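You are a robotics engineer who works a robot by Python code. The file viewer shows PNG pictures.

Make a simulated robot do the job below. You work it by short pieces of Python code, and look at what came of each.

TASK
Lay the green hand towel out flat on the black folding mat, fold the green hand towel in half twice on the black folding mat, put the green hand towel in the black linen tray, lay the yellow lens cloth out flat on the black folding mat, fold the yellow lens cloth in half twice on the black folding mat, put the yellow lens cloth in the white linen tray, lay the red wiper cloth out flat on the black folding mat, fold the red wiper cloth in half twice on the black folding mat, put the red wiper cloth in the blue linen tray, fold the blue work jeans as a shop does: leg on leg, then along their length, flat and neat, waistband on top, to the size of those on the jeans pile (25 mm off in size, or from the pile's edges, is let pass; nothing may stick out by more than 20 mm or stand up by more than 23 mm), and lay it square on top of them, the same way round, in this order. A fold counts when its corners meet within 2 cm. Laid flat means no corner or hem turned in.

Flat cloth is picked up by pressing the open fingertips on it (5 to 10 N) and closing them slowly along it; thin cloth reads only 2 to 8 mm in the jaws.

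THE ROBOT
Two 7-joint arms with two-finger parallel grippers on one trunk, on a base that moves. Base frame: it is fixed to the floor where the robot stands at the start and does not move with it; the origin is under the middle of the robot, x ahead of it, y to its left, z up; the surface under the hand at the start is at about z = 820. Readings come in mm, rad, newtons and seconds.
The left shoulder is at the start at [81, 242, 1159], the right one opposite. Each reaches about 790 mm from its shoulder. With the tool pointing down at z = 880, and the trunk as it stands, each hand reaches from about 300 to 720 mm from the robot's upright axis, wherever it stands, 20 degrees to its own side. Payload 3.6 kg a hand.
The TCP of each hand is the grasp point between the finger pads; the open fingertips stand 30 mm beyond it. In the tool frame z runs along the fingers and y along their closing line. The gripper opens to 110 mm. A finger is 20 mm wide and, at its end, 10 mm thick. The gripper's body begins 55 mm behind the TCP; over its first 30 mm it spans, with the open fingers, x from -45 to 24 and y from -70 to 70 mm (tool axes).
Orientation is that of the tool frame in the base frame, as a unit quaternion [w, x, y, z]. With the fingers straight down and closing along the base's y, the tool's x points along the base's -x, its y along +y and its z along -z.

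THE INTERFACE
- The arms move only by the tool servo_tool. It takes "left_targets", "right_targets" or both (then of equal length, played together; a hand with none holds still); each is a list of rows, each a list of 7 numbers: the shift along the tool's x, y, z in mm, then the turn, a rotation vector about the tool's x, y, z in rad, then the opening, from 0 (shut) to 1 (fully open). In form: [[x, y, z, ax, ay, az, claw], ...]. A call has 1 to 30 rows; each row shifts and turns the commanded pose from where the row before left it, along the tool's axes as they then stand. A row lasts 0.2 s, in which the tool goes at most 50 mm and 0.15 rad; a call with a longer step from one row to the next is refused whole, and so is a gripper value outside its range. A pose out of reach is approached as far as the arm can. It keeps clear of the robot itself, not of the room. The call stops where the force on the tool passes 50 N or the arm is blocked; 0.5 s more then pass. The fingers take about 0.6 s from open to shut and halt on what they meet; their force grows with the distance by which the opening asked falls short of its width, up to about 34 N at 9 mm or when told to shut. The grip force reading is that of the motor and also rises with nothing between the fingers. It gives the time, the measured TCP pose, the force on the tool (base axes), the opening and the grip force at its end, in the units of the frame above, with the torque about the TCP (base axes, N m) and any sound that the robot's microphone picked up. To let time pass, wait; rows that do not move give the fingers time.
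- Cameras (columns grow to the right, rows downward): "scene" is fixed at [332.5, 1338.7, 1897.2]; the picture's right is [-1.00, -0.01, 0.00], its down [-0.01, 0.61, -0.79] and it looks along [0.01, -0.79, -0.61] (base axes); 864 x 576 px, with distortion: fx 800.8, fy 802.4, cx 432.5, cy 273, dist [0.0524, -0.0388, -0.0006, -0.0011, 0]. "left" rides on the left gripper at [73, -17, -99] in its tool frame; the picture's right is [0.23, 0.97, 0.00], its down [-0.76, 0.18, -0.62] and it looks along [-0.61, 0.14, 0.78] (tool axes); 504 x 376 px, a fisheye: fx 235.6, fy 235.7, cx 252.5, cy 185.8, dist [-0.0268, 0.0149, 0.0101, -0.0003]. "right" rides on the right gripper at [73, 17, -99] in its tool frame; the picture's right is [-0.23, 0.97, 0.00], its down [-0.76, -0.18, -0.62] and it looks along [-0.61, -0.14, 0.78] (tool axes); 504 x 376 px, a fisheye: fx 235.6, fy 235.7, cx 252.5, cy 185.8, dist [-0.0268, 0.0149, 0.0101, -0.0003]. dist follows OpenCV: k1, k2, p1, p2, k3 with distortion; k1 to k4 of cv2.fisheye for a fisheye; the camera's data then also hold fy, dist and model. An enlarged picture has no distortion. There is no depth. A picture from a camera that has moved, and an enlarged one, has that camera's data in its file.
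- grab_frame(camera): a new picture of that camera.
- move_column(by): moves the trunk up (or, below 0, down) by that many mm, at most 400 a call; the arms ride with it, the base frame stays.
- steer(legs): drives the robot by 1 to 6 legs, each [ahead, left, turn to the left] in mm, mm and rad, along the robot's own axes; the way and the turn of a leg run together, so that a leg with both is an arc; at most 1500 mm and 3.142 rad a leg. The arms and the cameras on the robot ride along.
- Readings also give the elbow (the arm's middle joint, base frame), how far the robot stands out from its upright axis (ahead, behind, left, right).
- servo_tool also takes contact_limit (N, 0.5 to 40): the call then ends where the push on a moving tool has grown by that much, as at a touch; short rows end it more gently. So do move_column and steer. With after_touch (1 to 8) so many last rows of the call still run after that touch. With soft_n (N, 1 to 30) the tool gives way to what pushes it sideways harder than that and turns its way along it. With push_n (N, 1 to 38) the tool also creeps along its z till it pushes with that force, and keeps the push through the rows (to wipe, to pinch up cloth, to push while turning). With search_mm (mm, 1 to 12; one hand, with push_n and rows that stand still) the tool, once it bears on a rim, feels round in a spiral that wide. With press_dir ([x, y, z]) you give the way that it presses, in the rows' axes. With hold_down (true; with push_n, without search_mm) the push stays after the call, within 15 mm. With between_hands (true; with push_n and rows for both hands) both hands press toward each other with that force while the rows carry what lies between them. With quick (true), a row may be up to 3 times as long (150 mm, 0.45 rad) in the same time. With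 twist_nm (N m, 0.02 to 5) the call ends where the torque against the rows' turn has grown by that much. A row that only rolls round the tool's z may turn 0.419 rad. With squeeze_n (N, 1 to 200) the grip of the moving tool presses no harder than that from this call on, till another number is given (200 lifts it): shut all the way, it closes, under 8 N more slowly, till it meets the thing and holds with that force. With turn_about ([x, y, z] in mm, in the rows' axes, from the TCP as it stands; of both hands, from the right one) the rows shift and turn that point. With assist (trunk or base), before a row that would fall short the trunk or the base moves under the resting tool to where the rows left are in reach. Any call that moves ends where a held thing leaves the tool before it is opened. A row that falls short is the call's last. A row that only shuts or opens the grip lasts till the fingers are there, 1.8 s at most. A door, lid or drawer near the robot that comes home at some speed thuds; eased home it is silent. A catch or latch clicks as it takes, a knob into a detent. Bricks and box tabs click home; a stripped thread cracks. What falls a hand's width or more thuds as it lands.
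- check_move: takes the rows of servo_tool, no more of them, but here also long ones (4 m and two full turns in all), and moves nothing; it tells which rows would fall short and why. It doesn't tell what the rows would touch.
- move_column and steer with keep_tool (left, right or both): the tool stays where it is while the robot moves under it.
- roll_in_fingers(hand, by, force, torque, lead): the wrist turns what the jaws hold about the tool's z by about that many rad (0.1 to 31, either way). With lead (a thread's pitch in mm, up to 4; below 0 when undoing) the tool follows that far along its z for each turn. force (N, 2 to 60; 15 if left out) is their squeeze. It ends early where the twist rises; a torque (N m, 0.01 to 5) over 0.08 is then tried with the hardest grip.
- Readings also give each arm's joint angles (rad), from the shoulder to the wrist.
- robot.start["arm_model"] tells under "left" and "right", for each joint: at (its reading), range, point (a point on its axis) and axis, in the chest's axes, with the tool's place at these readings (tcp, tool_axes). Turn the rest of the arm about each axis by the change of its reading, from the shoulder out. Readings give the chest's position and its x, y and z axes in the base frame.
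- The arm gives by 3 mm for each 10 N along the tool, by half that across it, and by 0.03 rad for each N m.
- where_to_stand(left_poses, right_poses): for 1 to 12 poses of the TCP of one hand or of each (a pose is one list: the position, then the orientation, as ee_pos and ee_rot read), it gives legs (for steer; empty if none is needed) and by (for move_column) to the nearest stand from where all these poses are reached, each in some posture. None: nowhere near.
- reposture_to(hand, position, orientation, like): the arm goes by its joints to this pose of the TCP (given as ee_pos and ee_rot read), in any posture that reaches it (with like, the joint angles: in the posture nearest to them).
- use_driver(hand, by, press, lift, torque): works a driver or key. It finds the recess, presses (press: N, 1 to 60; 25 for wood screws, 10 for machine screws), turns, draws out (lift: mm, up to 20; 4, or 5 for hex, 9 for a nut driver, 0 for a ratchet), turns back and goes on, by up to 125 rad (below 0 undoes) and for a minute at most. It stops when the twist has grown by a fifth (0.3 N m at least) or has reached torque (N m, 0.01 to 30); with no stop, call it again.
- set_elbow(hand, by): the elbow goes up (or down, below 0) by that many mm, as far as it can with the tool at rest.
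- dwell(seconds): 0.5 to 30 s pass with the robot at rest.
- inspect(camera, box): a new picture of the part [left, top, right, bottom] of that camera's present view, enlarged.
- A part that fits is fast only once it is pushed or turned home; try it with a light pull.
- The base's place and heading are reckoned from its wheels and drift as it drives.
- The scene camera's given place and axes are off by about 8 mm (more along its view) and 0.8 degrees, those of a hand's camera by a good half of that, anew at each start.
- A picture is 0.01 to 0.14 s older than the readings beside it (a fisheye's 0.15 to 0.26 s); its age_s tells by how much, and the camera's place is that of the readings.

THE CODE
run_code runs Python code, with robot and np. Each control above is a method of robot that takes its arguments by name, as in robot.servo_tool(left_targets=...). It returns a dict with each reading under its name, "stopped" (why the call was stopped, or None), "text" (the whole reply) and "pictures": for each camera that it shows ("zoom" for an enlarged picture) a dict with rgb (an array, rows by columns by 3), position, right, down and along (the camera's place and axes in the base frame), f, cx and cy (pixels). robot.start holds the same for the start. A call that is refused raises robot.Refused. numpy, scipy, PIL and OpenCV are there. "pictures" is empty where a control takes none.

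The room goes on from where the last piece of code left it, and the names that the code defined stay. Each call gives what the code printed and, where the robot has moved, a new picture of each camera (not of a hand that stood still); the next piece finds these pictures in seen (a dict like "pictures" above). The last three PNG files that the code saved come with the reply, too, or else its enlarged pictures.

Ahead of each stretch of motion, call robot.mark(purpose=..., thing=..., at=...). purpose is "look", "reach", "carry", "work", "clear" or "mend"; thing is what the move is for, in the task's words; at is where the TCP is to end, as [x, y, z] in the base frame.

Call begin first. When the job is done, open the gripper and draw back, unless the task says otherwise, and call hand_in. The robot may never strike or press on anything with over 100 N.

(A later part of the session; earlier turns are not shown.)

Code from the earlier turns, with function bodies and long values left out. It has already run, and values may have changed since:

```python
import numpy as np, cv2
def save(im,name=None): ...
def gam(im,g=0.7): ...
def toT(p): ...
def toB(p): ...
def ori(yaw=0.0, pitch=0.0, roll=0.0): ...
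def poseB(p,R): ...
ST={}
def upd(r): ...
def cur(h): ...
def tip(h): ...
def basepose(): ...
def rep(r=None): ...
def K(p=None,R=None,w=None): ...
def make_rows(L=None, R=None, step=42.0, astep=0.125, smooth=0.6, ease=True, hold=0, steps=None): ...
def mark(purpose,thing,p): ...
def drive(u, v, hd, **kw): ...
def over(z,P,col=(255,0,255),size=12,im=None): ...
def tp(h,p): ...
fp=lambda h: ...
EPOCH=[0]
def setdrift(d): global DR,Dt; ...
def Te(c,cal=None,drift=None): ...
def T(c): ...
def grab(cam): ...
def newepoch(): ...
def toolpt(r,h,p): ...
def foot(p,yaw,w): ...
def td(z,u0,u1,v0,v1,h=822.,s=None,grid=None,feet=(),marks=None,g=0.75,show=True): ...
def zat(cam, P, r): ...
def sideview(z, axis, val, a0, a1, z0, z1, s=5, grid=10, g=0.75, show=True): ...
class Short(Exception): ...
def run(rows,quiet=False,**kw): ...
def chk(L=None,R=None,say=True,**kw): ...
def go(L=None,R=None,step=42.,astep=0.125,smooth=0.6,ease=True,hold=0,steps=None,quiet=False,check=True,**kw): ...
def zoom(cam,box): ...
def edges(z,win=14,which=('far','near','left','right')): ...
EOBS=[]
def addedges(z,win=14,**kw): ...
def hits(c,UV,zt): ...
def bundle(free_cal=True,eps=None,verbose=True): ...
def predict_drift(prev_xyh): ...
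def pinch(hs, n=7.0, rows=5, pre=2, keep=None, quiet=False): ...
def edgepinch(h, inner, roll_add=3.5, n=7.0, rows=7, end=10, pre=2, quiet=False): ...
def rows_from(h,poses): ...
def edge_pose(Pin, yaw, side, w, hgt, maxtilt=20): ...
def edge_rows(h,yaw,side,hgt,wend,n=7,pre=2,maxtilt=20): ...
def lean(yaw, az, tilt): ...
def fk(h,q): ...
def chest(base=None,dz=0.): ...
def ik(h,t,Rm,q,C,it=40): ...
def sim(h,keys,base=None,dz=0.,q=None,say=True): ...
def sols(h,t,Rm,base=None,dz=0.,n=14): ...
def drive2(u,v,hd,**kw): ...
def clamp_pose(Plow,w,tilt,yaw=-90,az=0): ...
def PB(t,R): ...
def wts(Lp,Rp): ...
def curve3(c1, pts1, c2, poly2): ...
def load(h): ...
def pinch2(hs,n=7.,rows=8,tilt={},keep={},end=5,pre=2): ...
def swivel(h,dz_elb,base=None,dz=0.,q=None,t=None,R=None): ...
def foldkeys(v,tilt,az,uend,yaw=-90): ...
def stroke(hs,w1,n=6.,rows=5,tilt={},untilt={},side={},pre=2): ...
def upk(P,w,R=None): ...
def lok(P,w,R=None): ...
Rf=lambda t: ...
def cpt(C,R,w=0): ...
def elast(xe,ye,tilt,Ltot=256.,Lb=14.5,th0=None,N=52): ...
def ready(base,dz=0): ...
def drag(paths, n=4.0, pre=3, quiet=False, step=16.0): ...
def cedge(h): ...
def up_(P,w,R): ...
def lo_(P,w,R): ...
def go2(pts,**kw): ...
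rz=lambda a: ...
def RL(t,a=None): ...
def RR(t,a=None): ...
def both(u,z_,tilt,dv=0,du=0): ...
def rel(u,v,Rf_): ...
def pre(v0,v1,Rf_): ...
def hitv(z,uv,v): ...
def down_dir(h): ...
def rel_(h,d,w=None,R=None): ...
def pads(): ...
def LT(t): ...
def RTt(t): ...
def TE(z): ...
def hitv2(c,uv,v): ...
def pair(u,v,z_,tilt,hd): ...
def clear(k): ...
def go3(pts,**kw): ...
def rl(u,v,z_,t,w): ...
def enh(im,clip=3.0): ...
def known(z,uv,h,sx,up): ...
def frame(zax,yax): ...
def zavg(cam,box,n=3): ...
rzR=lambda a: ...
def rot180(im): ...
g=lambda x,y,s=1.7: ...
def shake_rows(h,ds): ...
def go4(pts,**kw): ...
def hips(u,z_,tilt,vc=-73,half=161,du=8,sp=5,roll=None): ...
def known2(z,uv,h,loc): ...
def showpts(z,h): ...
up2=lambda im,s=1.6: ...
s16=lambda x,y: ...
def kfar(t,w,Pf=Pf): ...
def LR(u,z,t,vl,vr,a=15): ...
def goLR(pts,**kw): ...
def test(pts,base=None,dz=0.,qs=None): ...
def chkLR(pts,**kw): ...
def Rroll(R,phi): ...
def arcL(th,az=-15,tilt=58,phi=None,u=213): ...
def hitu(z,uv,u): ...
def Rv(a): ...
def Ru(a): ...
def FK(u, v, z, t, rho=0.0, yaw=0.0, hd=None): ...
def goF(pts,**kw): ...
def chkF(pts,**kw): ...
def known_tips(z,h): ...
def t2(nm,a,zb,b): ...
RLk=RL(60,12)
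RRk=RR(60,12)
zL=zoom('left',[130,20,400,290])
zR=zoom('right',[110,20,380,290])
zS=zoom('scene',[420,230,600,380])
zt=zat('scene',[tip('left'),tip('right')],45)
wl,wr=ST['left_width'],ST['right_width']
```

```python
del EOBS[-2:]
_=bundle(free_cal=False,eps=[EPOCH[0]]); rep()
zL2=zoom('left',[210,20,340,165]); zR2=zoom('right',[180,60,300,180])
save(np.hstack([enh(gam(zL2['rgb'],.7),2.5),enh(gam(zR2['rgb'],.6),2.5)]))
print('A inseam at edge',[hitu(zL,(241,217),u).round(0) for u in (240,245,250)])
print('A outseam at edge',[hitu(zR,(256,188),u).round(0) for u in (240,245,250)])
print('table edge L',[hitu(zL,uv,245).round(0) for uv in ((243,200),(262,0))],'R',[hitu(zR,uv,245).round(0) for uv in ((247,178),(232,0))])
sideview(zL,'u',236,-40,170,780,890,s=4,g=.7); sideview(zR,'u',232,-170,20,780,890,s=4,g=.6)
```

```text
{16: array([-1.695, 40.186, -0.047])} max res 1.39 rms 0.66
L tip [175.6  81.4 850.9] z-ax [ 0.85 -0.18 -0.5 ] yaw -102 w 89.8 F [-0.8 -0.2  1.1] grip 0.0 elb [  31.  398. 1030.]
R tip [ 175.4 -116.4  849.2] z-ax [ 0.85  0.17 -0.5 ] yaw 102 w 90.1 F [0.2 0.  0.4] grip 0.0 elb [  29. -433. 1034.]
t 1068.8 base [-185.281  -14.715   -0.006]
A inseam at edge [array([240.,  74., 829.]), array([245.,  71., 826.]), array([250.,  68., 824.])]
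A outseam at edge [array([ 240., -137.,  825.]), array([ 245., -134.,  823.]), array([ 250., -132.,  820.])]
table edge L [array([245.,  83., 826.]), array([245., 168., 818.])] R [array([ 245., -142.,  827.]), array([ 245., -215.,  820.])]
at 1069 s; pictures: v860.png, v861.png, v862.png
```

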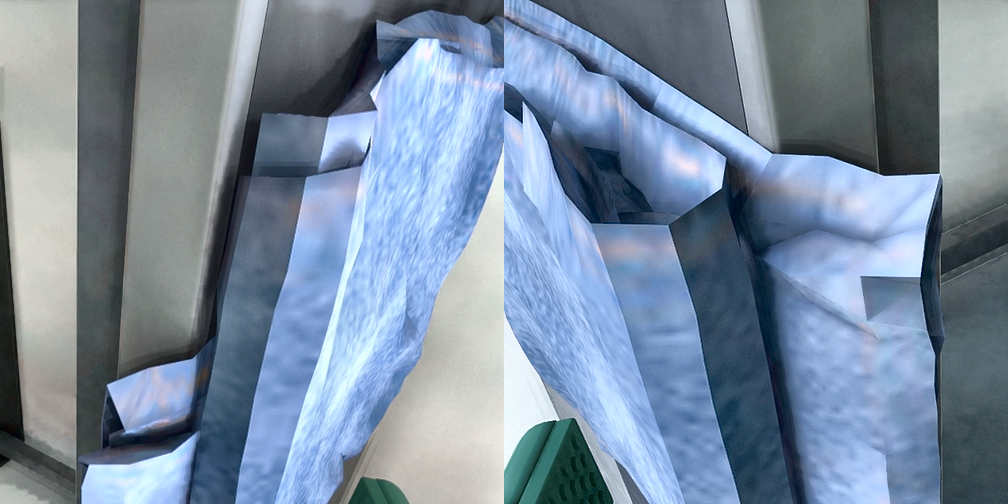

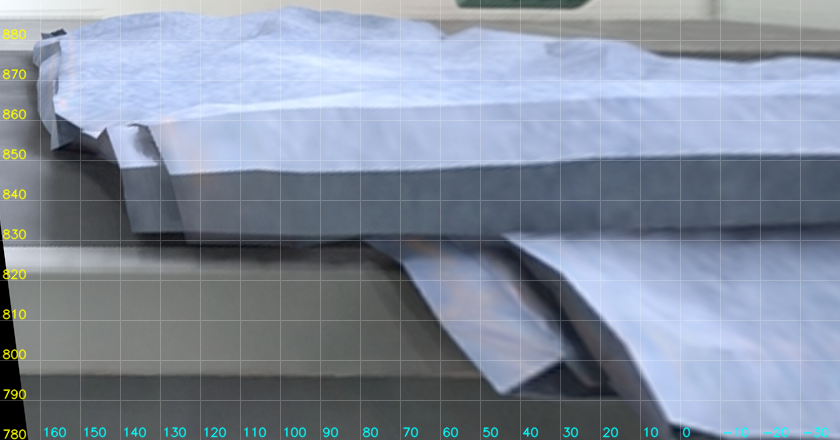

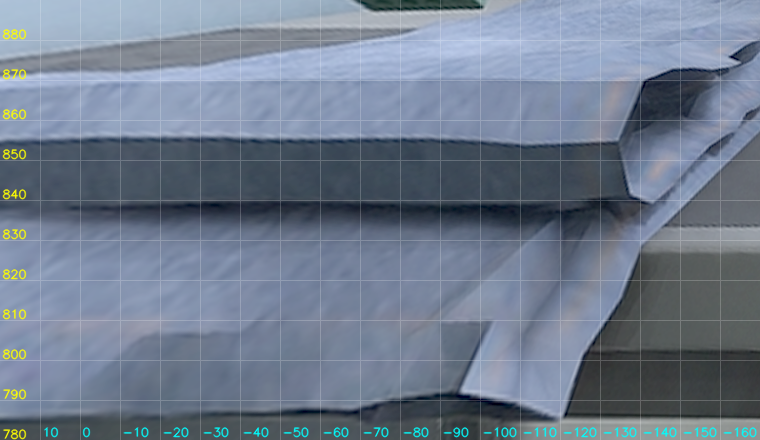

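```python
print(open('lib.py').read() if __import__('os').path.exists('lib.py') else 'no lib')
rep()
```

```text
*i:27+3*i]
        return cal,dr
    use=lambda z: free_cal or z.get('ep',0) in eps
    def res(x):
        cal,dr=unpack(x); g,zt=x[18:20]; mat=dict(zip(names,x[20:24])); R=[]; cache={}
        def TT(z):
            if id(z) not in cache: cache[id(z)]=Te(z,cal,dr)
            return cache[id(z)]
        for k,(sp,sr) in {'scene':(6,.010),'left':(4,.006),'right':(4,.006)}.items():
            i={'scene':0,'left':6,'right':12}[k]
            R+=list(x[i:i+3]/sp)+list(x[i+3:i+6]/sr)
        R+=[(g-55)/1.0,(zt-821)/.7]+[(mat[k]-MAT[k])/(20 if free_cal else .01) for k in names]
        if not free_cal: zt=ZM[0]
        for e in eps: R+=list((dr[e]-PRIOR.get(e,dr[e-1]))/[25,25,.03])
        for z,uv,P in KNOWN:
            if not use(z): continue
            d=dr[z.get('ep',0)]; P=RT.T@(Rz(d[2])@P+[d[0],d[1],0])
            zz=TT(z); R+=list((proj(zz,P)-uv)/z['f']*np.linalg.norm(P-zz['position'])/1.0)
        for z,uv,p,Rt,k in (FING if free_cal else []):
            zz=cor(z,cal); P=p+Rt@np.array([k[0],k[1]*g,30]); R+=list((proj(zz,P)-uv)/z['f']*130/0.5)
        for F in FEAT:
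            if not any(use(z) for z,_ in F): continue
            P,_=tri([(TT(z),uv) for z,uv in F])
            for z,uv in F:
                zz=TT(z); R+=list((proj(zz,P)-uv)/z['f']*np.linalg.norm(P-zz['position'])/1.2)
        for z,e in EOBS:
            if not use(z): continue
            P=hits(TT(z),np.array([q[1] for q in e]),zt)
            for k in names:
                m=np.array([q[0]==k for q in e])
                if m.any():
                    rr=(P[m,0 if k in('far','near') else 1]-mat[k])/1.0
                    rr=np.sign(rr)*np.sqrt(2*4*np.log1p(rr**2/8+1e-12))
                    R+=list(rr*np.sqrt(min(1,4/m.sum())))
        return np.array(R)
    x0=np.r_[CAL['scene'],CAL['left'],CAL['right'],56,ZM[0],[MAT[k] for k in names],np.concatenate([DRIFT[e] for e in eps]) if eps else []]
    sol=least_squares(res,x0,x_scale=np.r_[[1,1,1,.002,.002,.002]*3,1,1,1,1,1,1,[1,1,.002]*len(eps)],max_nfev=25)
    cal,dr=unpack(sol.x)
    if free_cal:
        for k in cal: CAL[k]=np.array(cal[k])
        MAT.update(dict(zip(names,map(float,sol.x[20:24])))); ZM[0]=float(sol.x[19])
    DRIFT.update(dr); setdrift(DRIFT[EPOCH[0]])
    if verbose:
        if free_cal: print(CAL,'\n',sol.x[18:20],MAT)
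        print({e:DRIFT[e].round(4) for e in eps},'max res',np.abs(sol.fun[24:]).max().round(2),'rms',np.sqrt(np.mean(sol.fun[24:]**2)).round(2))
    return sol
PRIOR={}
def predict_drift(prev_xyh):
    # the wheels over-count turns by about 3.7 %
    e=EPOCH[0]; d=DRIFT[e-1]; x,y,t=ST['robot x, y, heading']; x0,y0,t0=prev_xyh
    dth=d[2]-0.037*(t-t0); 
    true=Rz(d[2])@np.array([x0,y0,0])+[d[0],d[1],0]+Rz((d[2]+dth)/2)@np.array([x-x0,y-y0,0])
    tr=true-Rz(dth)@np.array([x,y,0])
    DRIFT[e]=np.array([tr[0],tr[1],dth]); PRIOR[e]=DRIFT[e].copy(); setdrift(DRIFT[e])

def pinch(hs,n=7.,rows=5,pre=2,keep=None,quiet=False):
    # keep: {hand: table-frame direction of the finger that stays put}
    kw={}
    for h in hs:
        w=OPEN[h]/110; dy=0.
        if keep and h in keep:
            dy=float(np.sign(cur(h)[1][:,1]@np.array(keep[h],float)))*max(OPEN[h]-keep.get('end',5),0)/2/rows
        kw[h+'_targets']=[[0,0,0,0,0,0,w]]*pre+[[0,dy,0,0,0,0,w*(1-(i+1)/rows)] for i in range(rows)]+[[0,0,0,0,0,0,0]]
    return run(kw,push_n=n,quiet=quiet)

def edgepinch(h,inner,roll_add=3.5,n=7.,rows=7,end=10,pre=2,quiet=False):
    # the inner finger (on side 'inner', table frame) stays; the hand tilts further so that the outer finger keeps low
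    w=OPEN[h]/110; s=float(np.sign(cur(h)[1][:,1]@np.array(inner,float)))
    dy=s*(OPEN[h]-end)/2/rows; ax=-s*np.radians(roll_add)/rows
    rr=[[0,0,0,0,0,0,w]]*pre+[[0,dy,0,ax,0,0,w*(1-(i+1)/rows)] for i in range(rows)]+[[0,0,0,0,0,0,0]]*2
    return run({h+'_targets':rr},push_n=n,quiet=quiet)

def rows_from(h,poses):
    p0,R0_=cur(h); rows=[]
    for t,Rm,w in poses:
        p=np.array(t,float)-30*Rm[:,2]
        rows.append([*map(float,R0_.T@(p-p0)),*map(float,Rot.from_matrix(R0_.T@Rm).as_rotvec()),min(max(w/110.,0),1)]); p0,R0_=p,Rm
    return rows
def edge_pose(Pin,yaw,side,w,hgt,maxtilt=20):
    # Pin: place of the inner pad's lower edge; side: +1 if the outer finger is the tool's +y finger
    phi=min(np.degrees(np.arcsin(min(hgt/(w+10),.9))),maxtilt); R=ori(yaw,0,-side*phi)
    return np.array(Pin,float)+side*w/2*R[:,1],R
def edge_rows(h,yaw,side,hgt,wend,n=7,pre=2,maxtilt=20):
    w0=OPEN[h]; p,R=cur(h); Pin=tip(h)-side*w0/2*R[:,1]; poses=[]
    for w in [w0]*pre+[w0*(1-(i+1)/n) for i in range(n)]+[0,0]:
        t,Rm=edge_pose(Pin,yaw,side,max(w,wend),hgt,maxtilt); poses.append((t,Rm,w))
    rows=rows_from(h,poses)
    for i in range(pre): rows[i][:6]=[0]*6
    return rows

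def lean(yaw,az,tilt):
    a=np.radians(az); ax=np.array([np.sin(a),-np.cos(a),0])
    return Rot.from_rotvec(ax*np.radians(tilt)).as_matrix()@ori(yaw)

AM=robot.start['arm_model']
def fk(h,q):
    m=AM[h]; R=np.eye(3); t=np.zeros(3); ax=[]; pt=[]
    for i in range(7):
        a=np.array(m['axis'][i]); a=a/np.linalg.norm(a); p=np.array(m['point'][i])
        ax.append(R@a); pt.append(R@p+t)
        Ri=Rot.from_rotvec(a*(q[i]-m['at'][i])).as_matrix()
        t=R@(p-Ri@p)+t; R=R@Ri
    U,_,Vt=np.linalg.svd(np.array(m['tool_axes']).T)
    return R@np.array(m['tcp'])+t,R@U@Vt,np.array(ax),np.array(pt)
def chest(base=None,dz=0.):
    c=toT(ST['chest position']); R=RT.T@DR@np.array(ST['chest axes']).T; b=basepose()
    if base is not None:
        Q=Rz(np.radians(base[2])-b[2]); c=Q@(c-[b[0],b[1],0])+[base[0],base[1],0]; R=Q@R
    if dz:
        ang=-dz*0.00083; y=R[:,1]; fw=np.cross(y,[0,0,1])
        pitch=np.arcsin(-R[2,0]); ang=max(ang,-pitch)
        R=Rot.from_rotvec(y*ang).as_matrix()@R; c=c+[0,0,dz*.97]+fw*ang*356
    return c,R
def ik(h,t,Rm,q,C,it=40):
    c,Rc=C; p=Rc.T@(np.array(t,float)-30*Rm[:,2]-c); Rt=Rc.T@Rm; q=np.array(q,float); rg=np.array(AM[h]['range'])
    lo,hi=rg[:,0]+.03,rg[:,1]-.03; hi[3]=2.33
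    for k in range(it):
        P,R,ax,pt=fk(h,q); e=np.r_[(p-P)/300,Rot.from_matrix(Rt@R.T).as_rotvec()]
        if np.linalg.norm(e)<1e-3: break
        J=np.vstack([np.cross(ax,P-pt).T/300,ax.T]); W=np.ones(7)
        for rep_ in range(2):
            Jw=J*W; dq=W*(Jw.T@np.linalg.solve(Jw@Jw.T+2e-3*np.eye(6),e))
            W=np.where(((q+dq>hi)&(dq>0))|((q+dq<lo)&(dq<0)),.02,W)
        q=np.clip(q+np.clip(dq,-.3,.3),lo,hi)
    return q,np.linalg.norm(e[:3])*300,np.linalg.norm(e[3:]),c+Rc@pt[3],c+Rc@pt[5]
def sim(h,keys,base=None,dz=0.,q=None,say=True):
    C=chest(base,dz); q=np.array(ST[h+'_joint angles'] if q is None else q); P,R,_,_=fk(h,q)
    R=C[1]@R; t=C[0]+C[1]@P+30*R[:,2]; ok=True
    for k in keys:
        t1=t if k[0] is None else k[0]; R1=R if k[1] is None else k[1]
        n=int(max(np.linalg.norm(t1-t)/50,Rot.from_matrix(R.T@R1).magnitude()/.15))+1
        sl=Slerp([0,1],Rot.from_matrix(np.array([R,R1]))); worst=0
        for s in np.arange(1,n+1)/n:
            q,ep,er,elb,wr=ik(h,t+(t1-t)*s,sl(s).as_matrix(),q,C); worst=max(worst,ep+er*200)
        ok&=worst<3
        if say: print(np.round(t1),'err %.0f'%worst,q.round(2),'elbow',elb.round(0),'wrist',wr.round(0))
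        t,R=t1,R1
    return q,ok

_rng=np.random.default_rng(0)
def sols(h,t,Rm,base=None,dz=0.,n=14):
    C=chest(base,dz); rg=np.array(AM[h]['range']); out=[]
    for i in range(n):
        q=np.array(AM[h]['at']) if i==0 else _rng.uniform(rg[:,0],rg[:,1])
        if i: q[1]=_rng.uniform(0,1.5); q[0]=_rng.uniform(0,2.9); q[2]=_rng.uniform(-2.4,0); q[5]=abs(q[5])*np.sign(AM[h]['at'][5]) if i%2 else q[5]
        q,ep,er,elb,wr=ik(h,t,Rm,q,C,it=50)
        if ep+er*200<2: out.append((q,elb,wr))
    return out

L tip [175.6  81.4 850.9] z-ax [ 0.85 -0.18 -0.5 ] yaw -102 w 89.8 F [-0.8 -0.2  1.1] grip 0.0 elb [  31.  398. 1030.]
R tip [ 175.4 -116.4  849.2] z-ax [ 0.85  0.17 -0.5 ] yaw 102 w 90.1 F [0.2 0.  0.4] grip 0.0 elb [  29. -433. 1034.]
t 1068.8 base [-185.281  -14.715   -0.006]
at 1069 s; pictures: none, as the robot has not moved
```

```python
gs=grab('scene'); gl=grab('left'); gr=grab('right')
save(gs['rgb'],'a.png'); save(gl['rgb'],'b.png'); save(gr['rgb'],'c.png')
```

```text
at 1069 s; pictures: a.png, b.png, c.png
```

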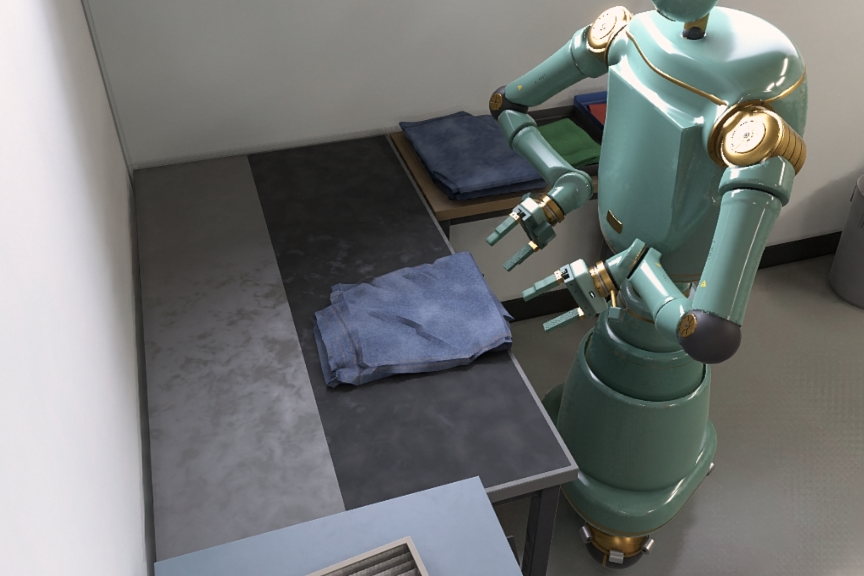

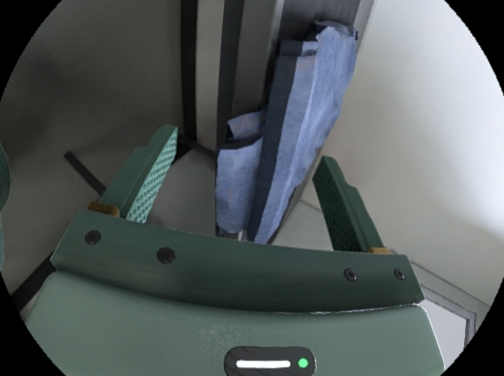

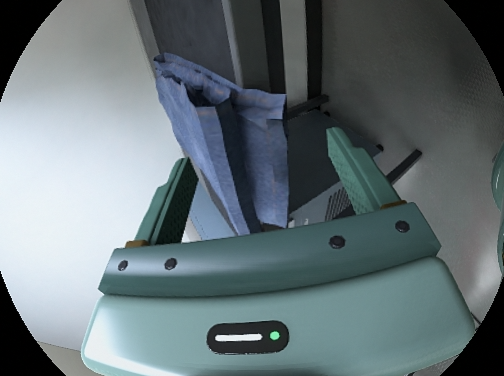

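```python
z1=zoom('scene',[300,230,540,400]); save(gam(z1['rgb']),'a.png')
z2=zoom('left',[190,0,390,250]); save(gam(z2['rgb']),'b.png')
z3=zoom('right',[130,30,330,250]); save(gam(z3['rgb']),'c.png')
```

```text
at 1069 s; pictures: a.png, b.png, c.png
```

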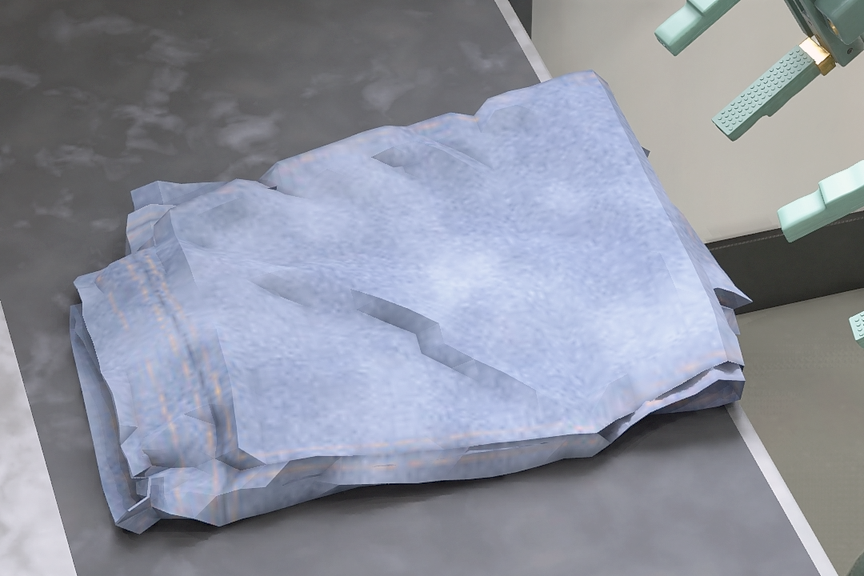

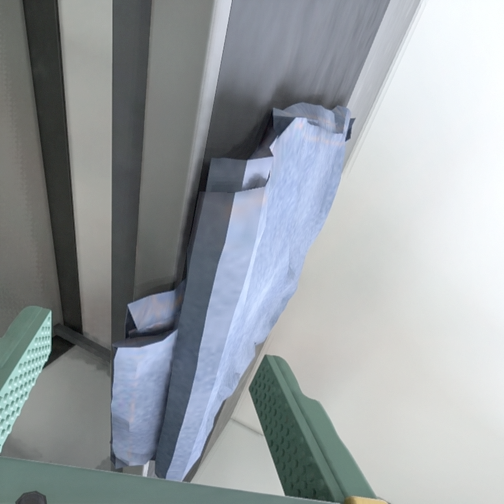

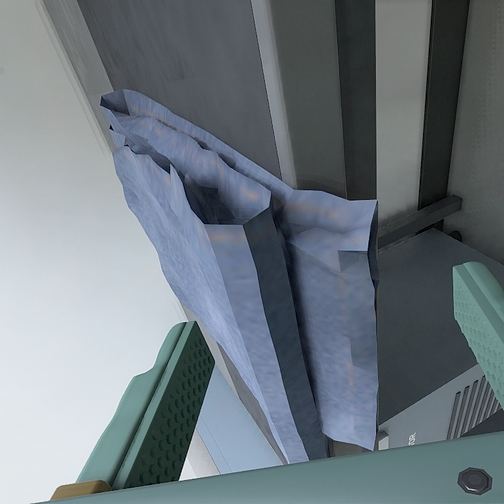

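```python
zr=zoom('right',[160,60,310,230]); zl=zoom('left',[200,20,350,230])
a=sideview(zr,'v',-133,190,330,770,890,s=6,show=False); save(a,'a.png')
b=sideview(zl,'u',236,-140,160,770,890,s=3,show=False); save(b,'b.png')
c=sideview(zr,'u',232,-160,100,770,890,s=3.4,show=False); save(c,'c.png')
print(T(zr)['position'],T(zl)['position'])
```

```text
[  73.424 -218.978  906.16 ] [ 76.299 175.074 900.565]
at 1069 s; pictures: a.png, b.png, c.png
```

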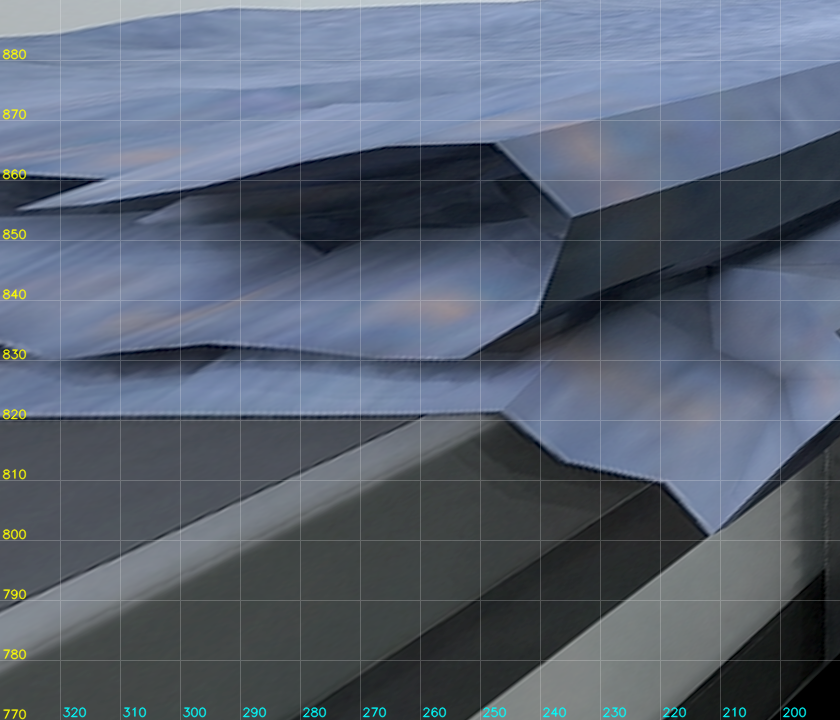

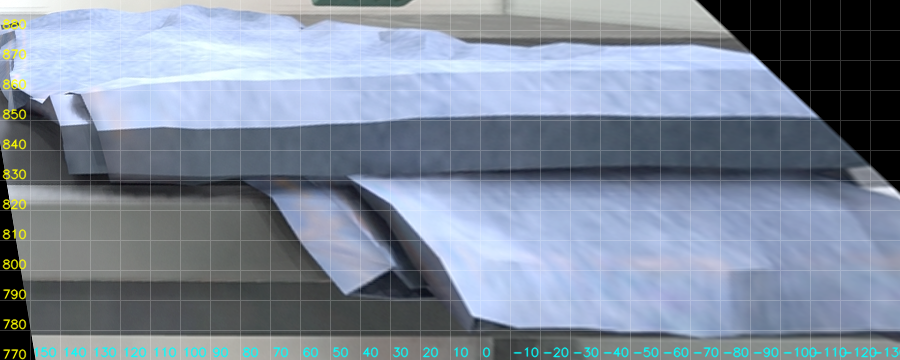

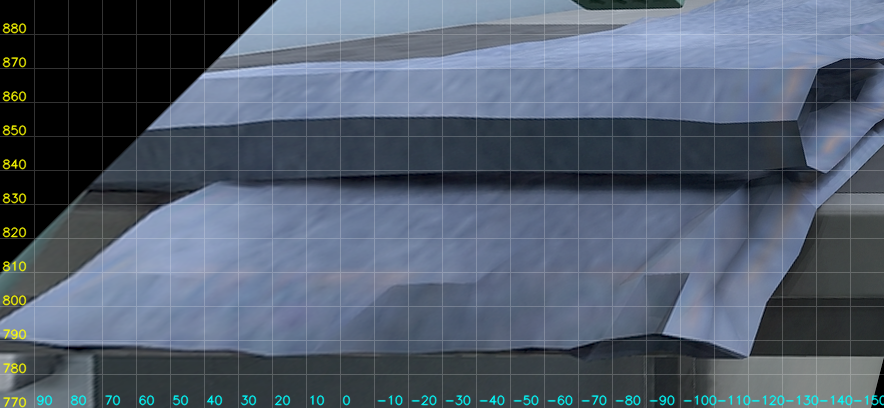

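```python
mark('reach','blue work jeans',(250,0,848))
kL=lo_((232,101,826),48,RL(65,12)); kR=lo_((230,-104,839),48,RR(65,12))
print(kL[0],kR[0])
go(L=[kL],R=[kR],step=25); pads()
zr=zoom('right',[150,40,370,260]); zl=zoom('left',[140,20,360,240])
save(gam(zl['rgb']),'a.png'); save(gam(zr['rgb']),'b.png')
save(sideview(zr,'v',-133,190,330,770,890,s=6,show=False),'c.png')
```

```text
[241.921  98.891 847.751] [ 239.921 -101.891  860.751]
L tip [240.8  98.3 847. ] z-ax [ 0.89 -0.19 -0.42] yaw -102 w 47.8 F [ 0.1 -0.4  0.7] grip 0.1 elb [  54.  407. 1055.]
R tip [ 239.7 -102.3  859.5] z-ax [ 0.88  0.19 -0.43] yaw 102 w 48.3 F [ 0.3  0.9 -0.3] grip 0.0 elb [  60. -416. 1047.]
t 1070.8 base [-185.281  -14.715   -0.006]
left lo [231.  100.5 825.3] up [250.6  96.2 868.6]
right lo [ 229.6 -104.4  837.7] up [ 249.7 -100.1  881.4]
at 1071 s; pictures: scene, right, left, a.png, b.png, c.png
```

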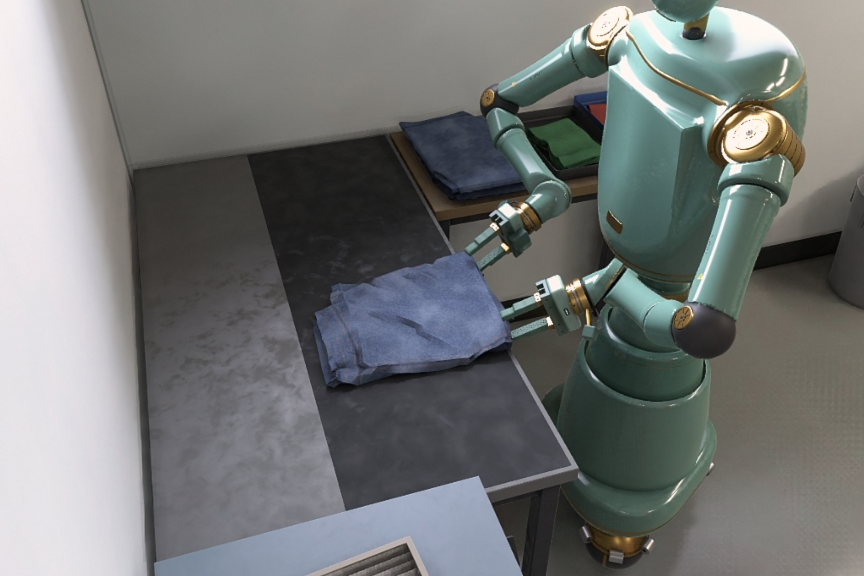

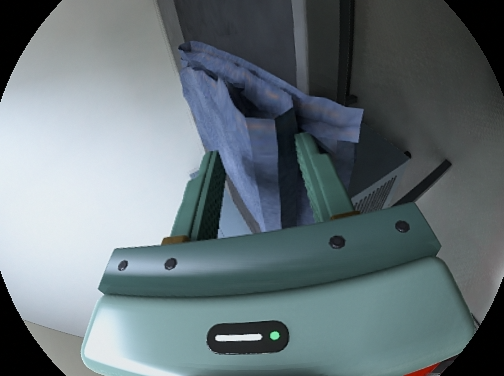

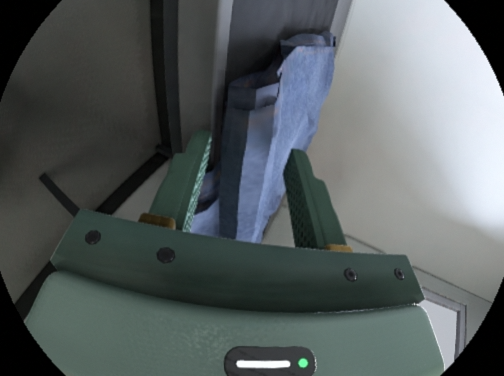

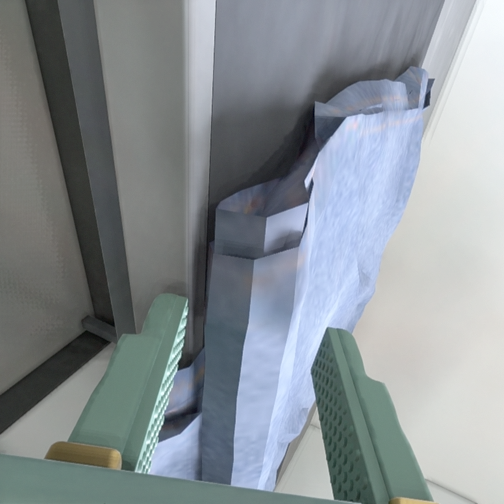

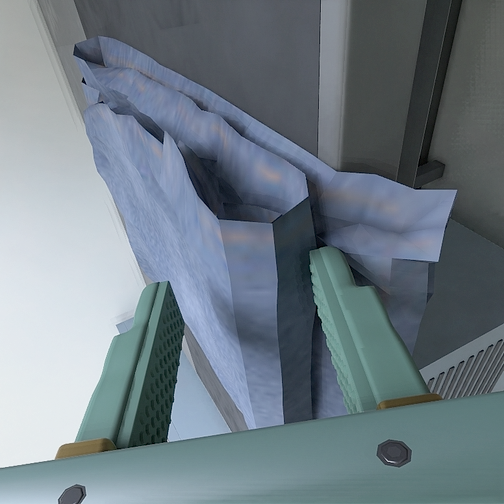

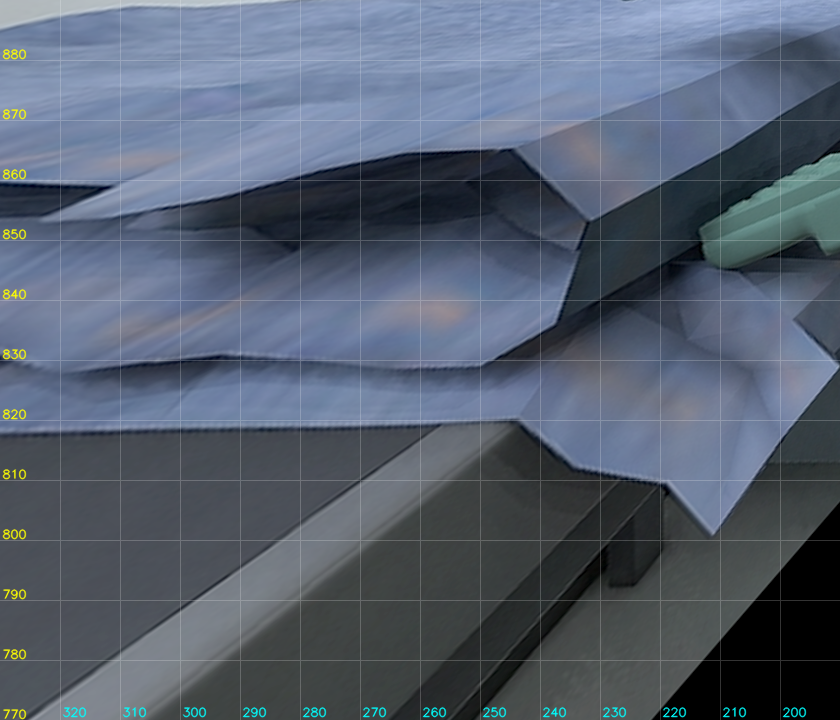

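```python
RLk=RL(65,12); RRk=RR(65,12)
go(L=[lo_((241,99,824),48,RLk),lo_((244,98,829),48,RLk),lo_((248,97,836),46,RLk)],
   R=[lo_((237,-103,834),48,RRk),lo_((243,-102,835),48,RRk),lo_((247,-101,840),46,RRk)],step=8,smooth=0.3); pads()
zr=zoom('right',[150,40,370,260]); zl=zoom('left',[140,20,360,240])
save(gam(zl['rgb']),'a.png'); save(gam(zr['rgb']),'b.png')
save(sideview(zr,'v',-133,190,330,770,890,s=6,show=False),'c.png')
```

```text
L tip [258.6  95.1 857.3] z-ax [ 0.89 -0.18 -0.43] yaw -102 w 45.9 F [-1.2 -0.7  0.4] grip 0.8 elb [  65.  404. 1063.]
R tip [ 255.  -100.   861.3] z-ax [ 0.88  0.19 -0.43] yaw 102 w 46.6 F [-0.  -0.6 -0.8] grip 0.7 elb [  64. -413. 1051.]
t 1072.2 base [-185.281  -14.715   -0.006]
left lo [249.1  97.1 836.6] up [268.2  93.  878.1]
right lo [ 245.2 -102.   840.2] up [264.7 -98.  882.4]
at 1072 s; pictures: scene, right, left, a.png, b.png, c.png
```

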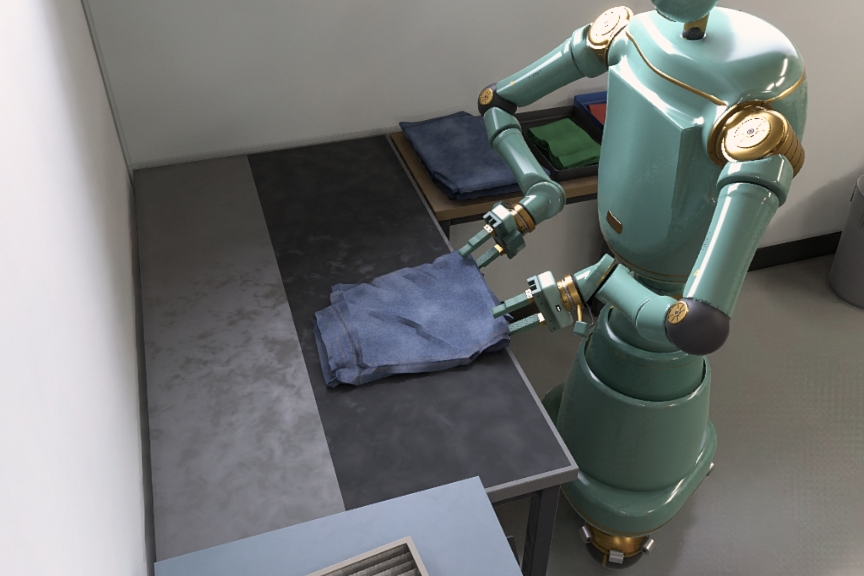

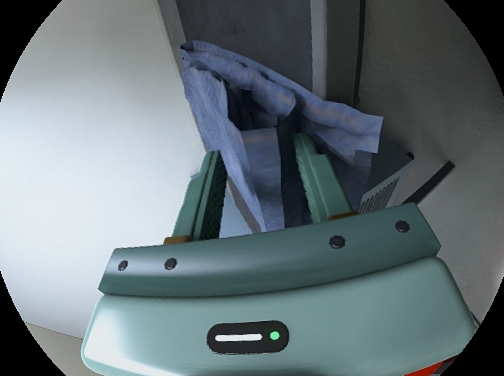

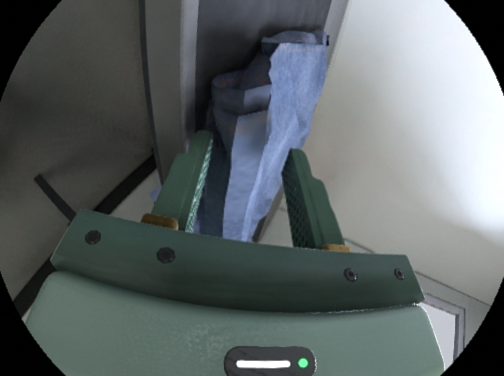

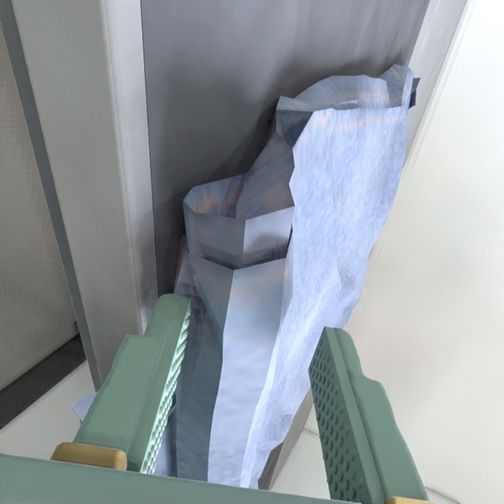

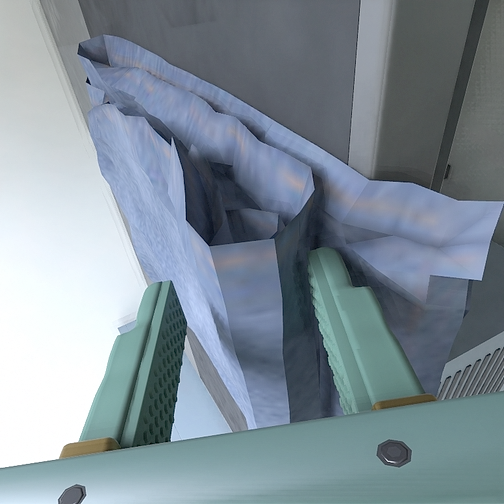

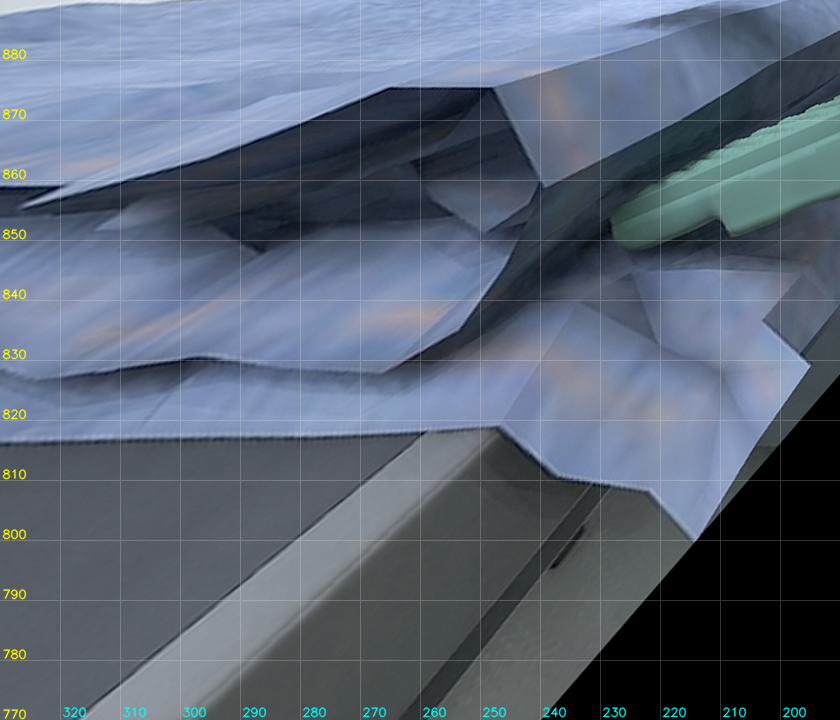

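```python
go(L=[K((256,96,850),RLk,22),K((255,96,848),RLk,0)],R=[K((253,-100,854),RRk,22),K((252,-100,852),RRk,0)],step=9,smooth=0,ease=False,hold=3); pads()
zr=zoom('right',[150,40,370,260]); zl=zoom('left',[140,20,360,240])
save(gam(zl['rgb']),'a.png'); save(gam(zr['rgb']),'b.png')
save(sideview(zr,'v',-133,190,330,770,890,s=6,show=False),'c.png')
```

```text
L tip [254.8  95.8 847.6] z-ax [ 0.89 -0.19 -0.42] yaw -102 w 9.6 F [-0.1  0.3 -1.1] grip 33.0 elb [  64.  404. 1063.]
R tip [252.7 -98.7 853.1] z-ax [ 0.89  0.19 -0.42] yaw 102 w 12.3 F [1.5 0.8 0.2] grip 33.1 elb [  68. -411. 1050.]
t 1073.4 base [-185.281  -14.715   -0.006]
left lo [252.8  96.3 843.2] up [256.8  95.4 851.9]
right lo [250.2 -99.2 847.5] up [255.2 -98.1 858.7]
at 1073 s; pictures: scene, right, left, a.png, b.png, c.png
```

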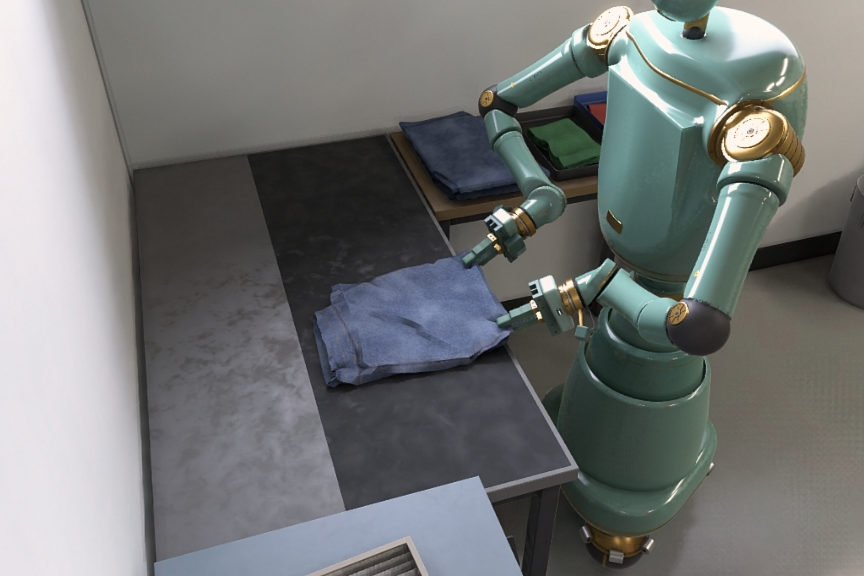

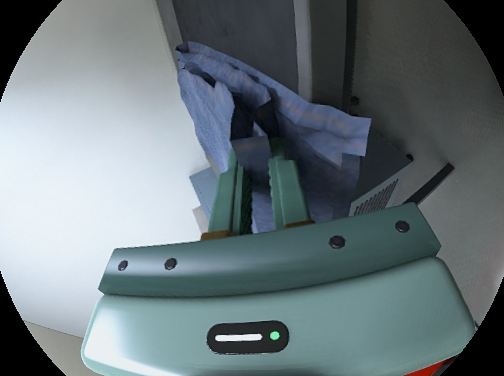

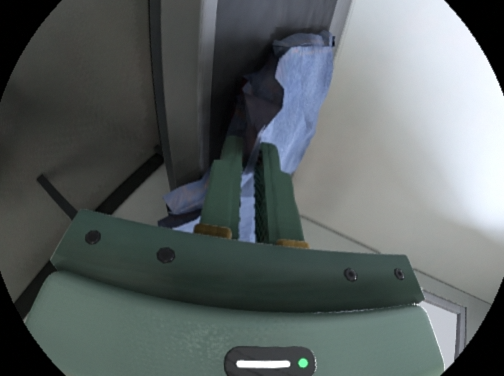

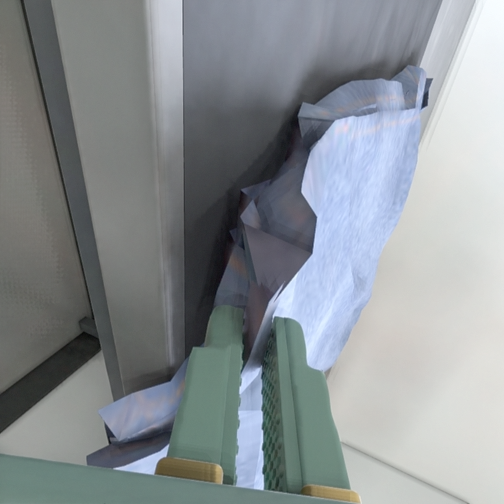

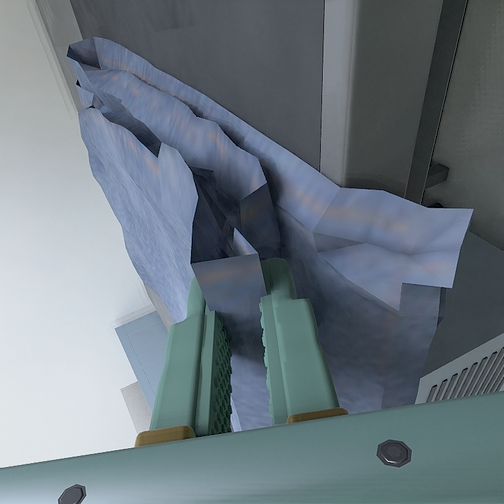

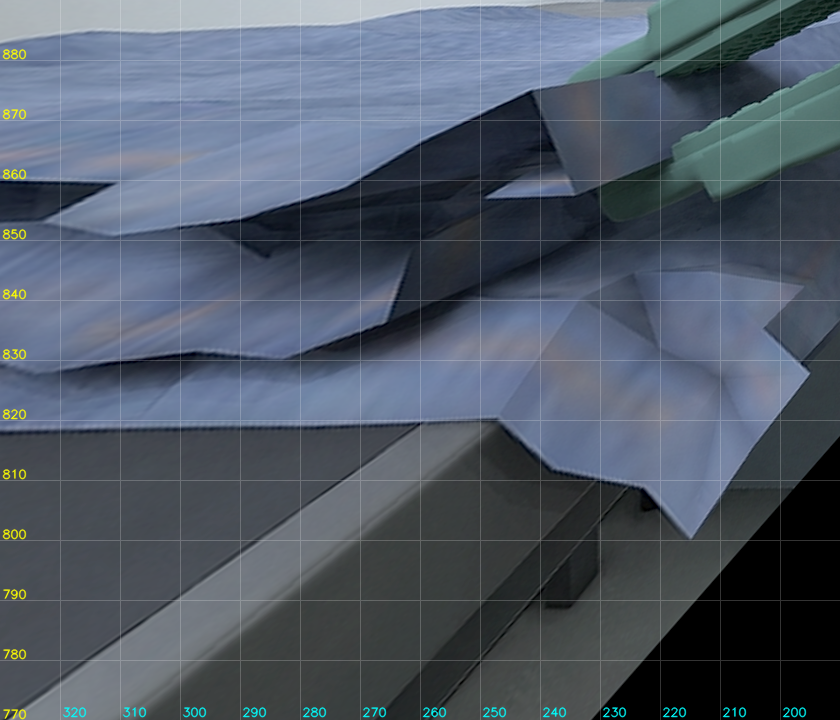

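```python
s0=zoom('scene',[300,230,540,400])
mark('work','blue work jeans',(210,0,850))
go(L=[K((246,96,878),RLk,0),K((222,96,890),RLk,0)],R=[K((246,-100,880),RRk,0),K((226,-100,892),RRk,0)],step=14,hold=2)
s1=zoom('scene',[300,230,540,400])
zr=zoom('right',[150,40,400,260]); zl=zoom('left',[110,20,360,240])
a=td(s0,180,660,-180,190,h=850,s=1.5,grid=20,show=False); b=td(s1,180,660,-180,190,h=850,s=1.5,grid=20,show=False)
save(np.hstack([a,b]),'a.png'); save(gam(zl['rgb']),'b.png')
save(sideview(zr,'v',-133,170,330,770,900,s=5,show=False),'c.png')
```

```text
L tip [221.4  97.3 890.6] z-ax [ 0.89 -0.19 -0.42] yaw -102 w 9.6 F [ 1.5 -0.5 -1.1] grip 34.9 elb [  51.  415. 1061.]
R tip [ 225.4 -101.4  890.7] z-ax [ 0.89  0.19 -0.42] yaw 102 w 12.3 F [-0.3  1.3  0.3] grip 33.0 elb [  58. -422. 1051.]
t 1075.2 base [-185.281  -14.715   -0.006]
at 1076 s; pictures: scene, right, left, a.png, b.png, c.png
```

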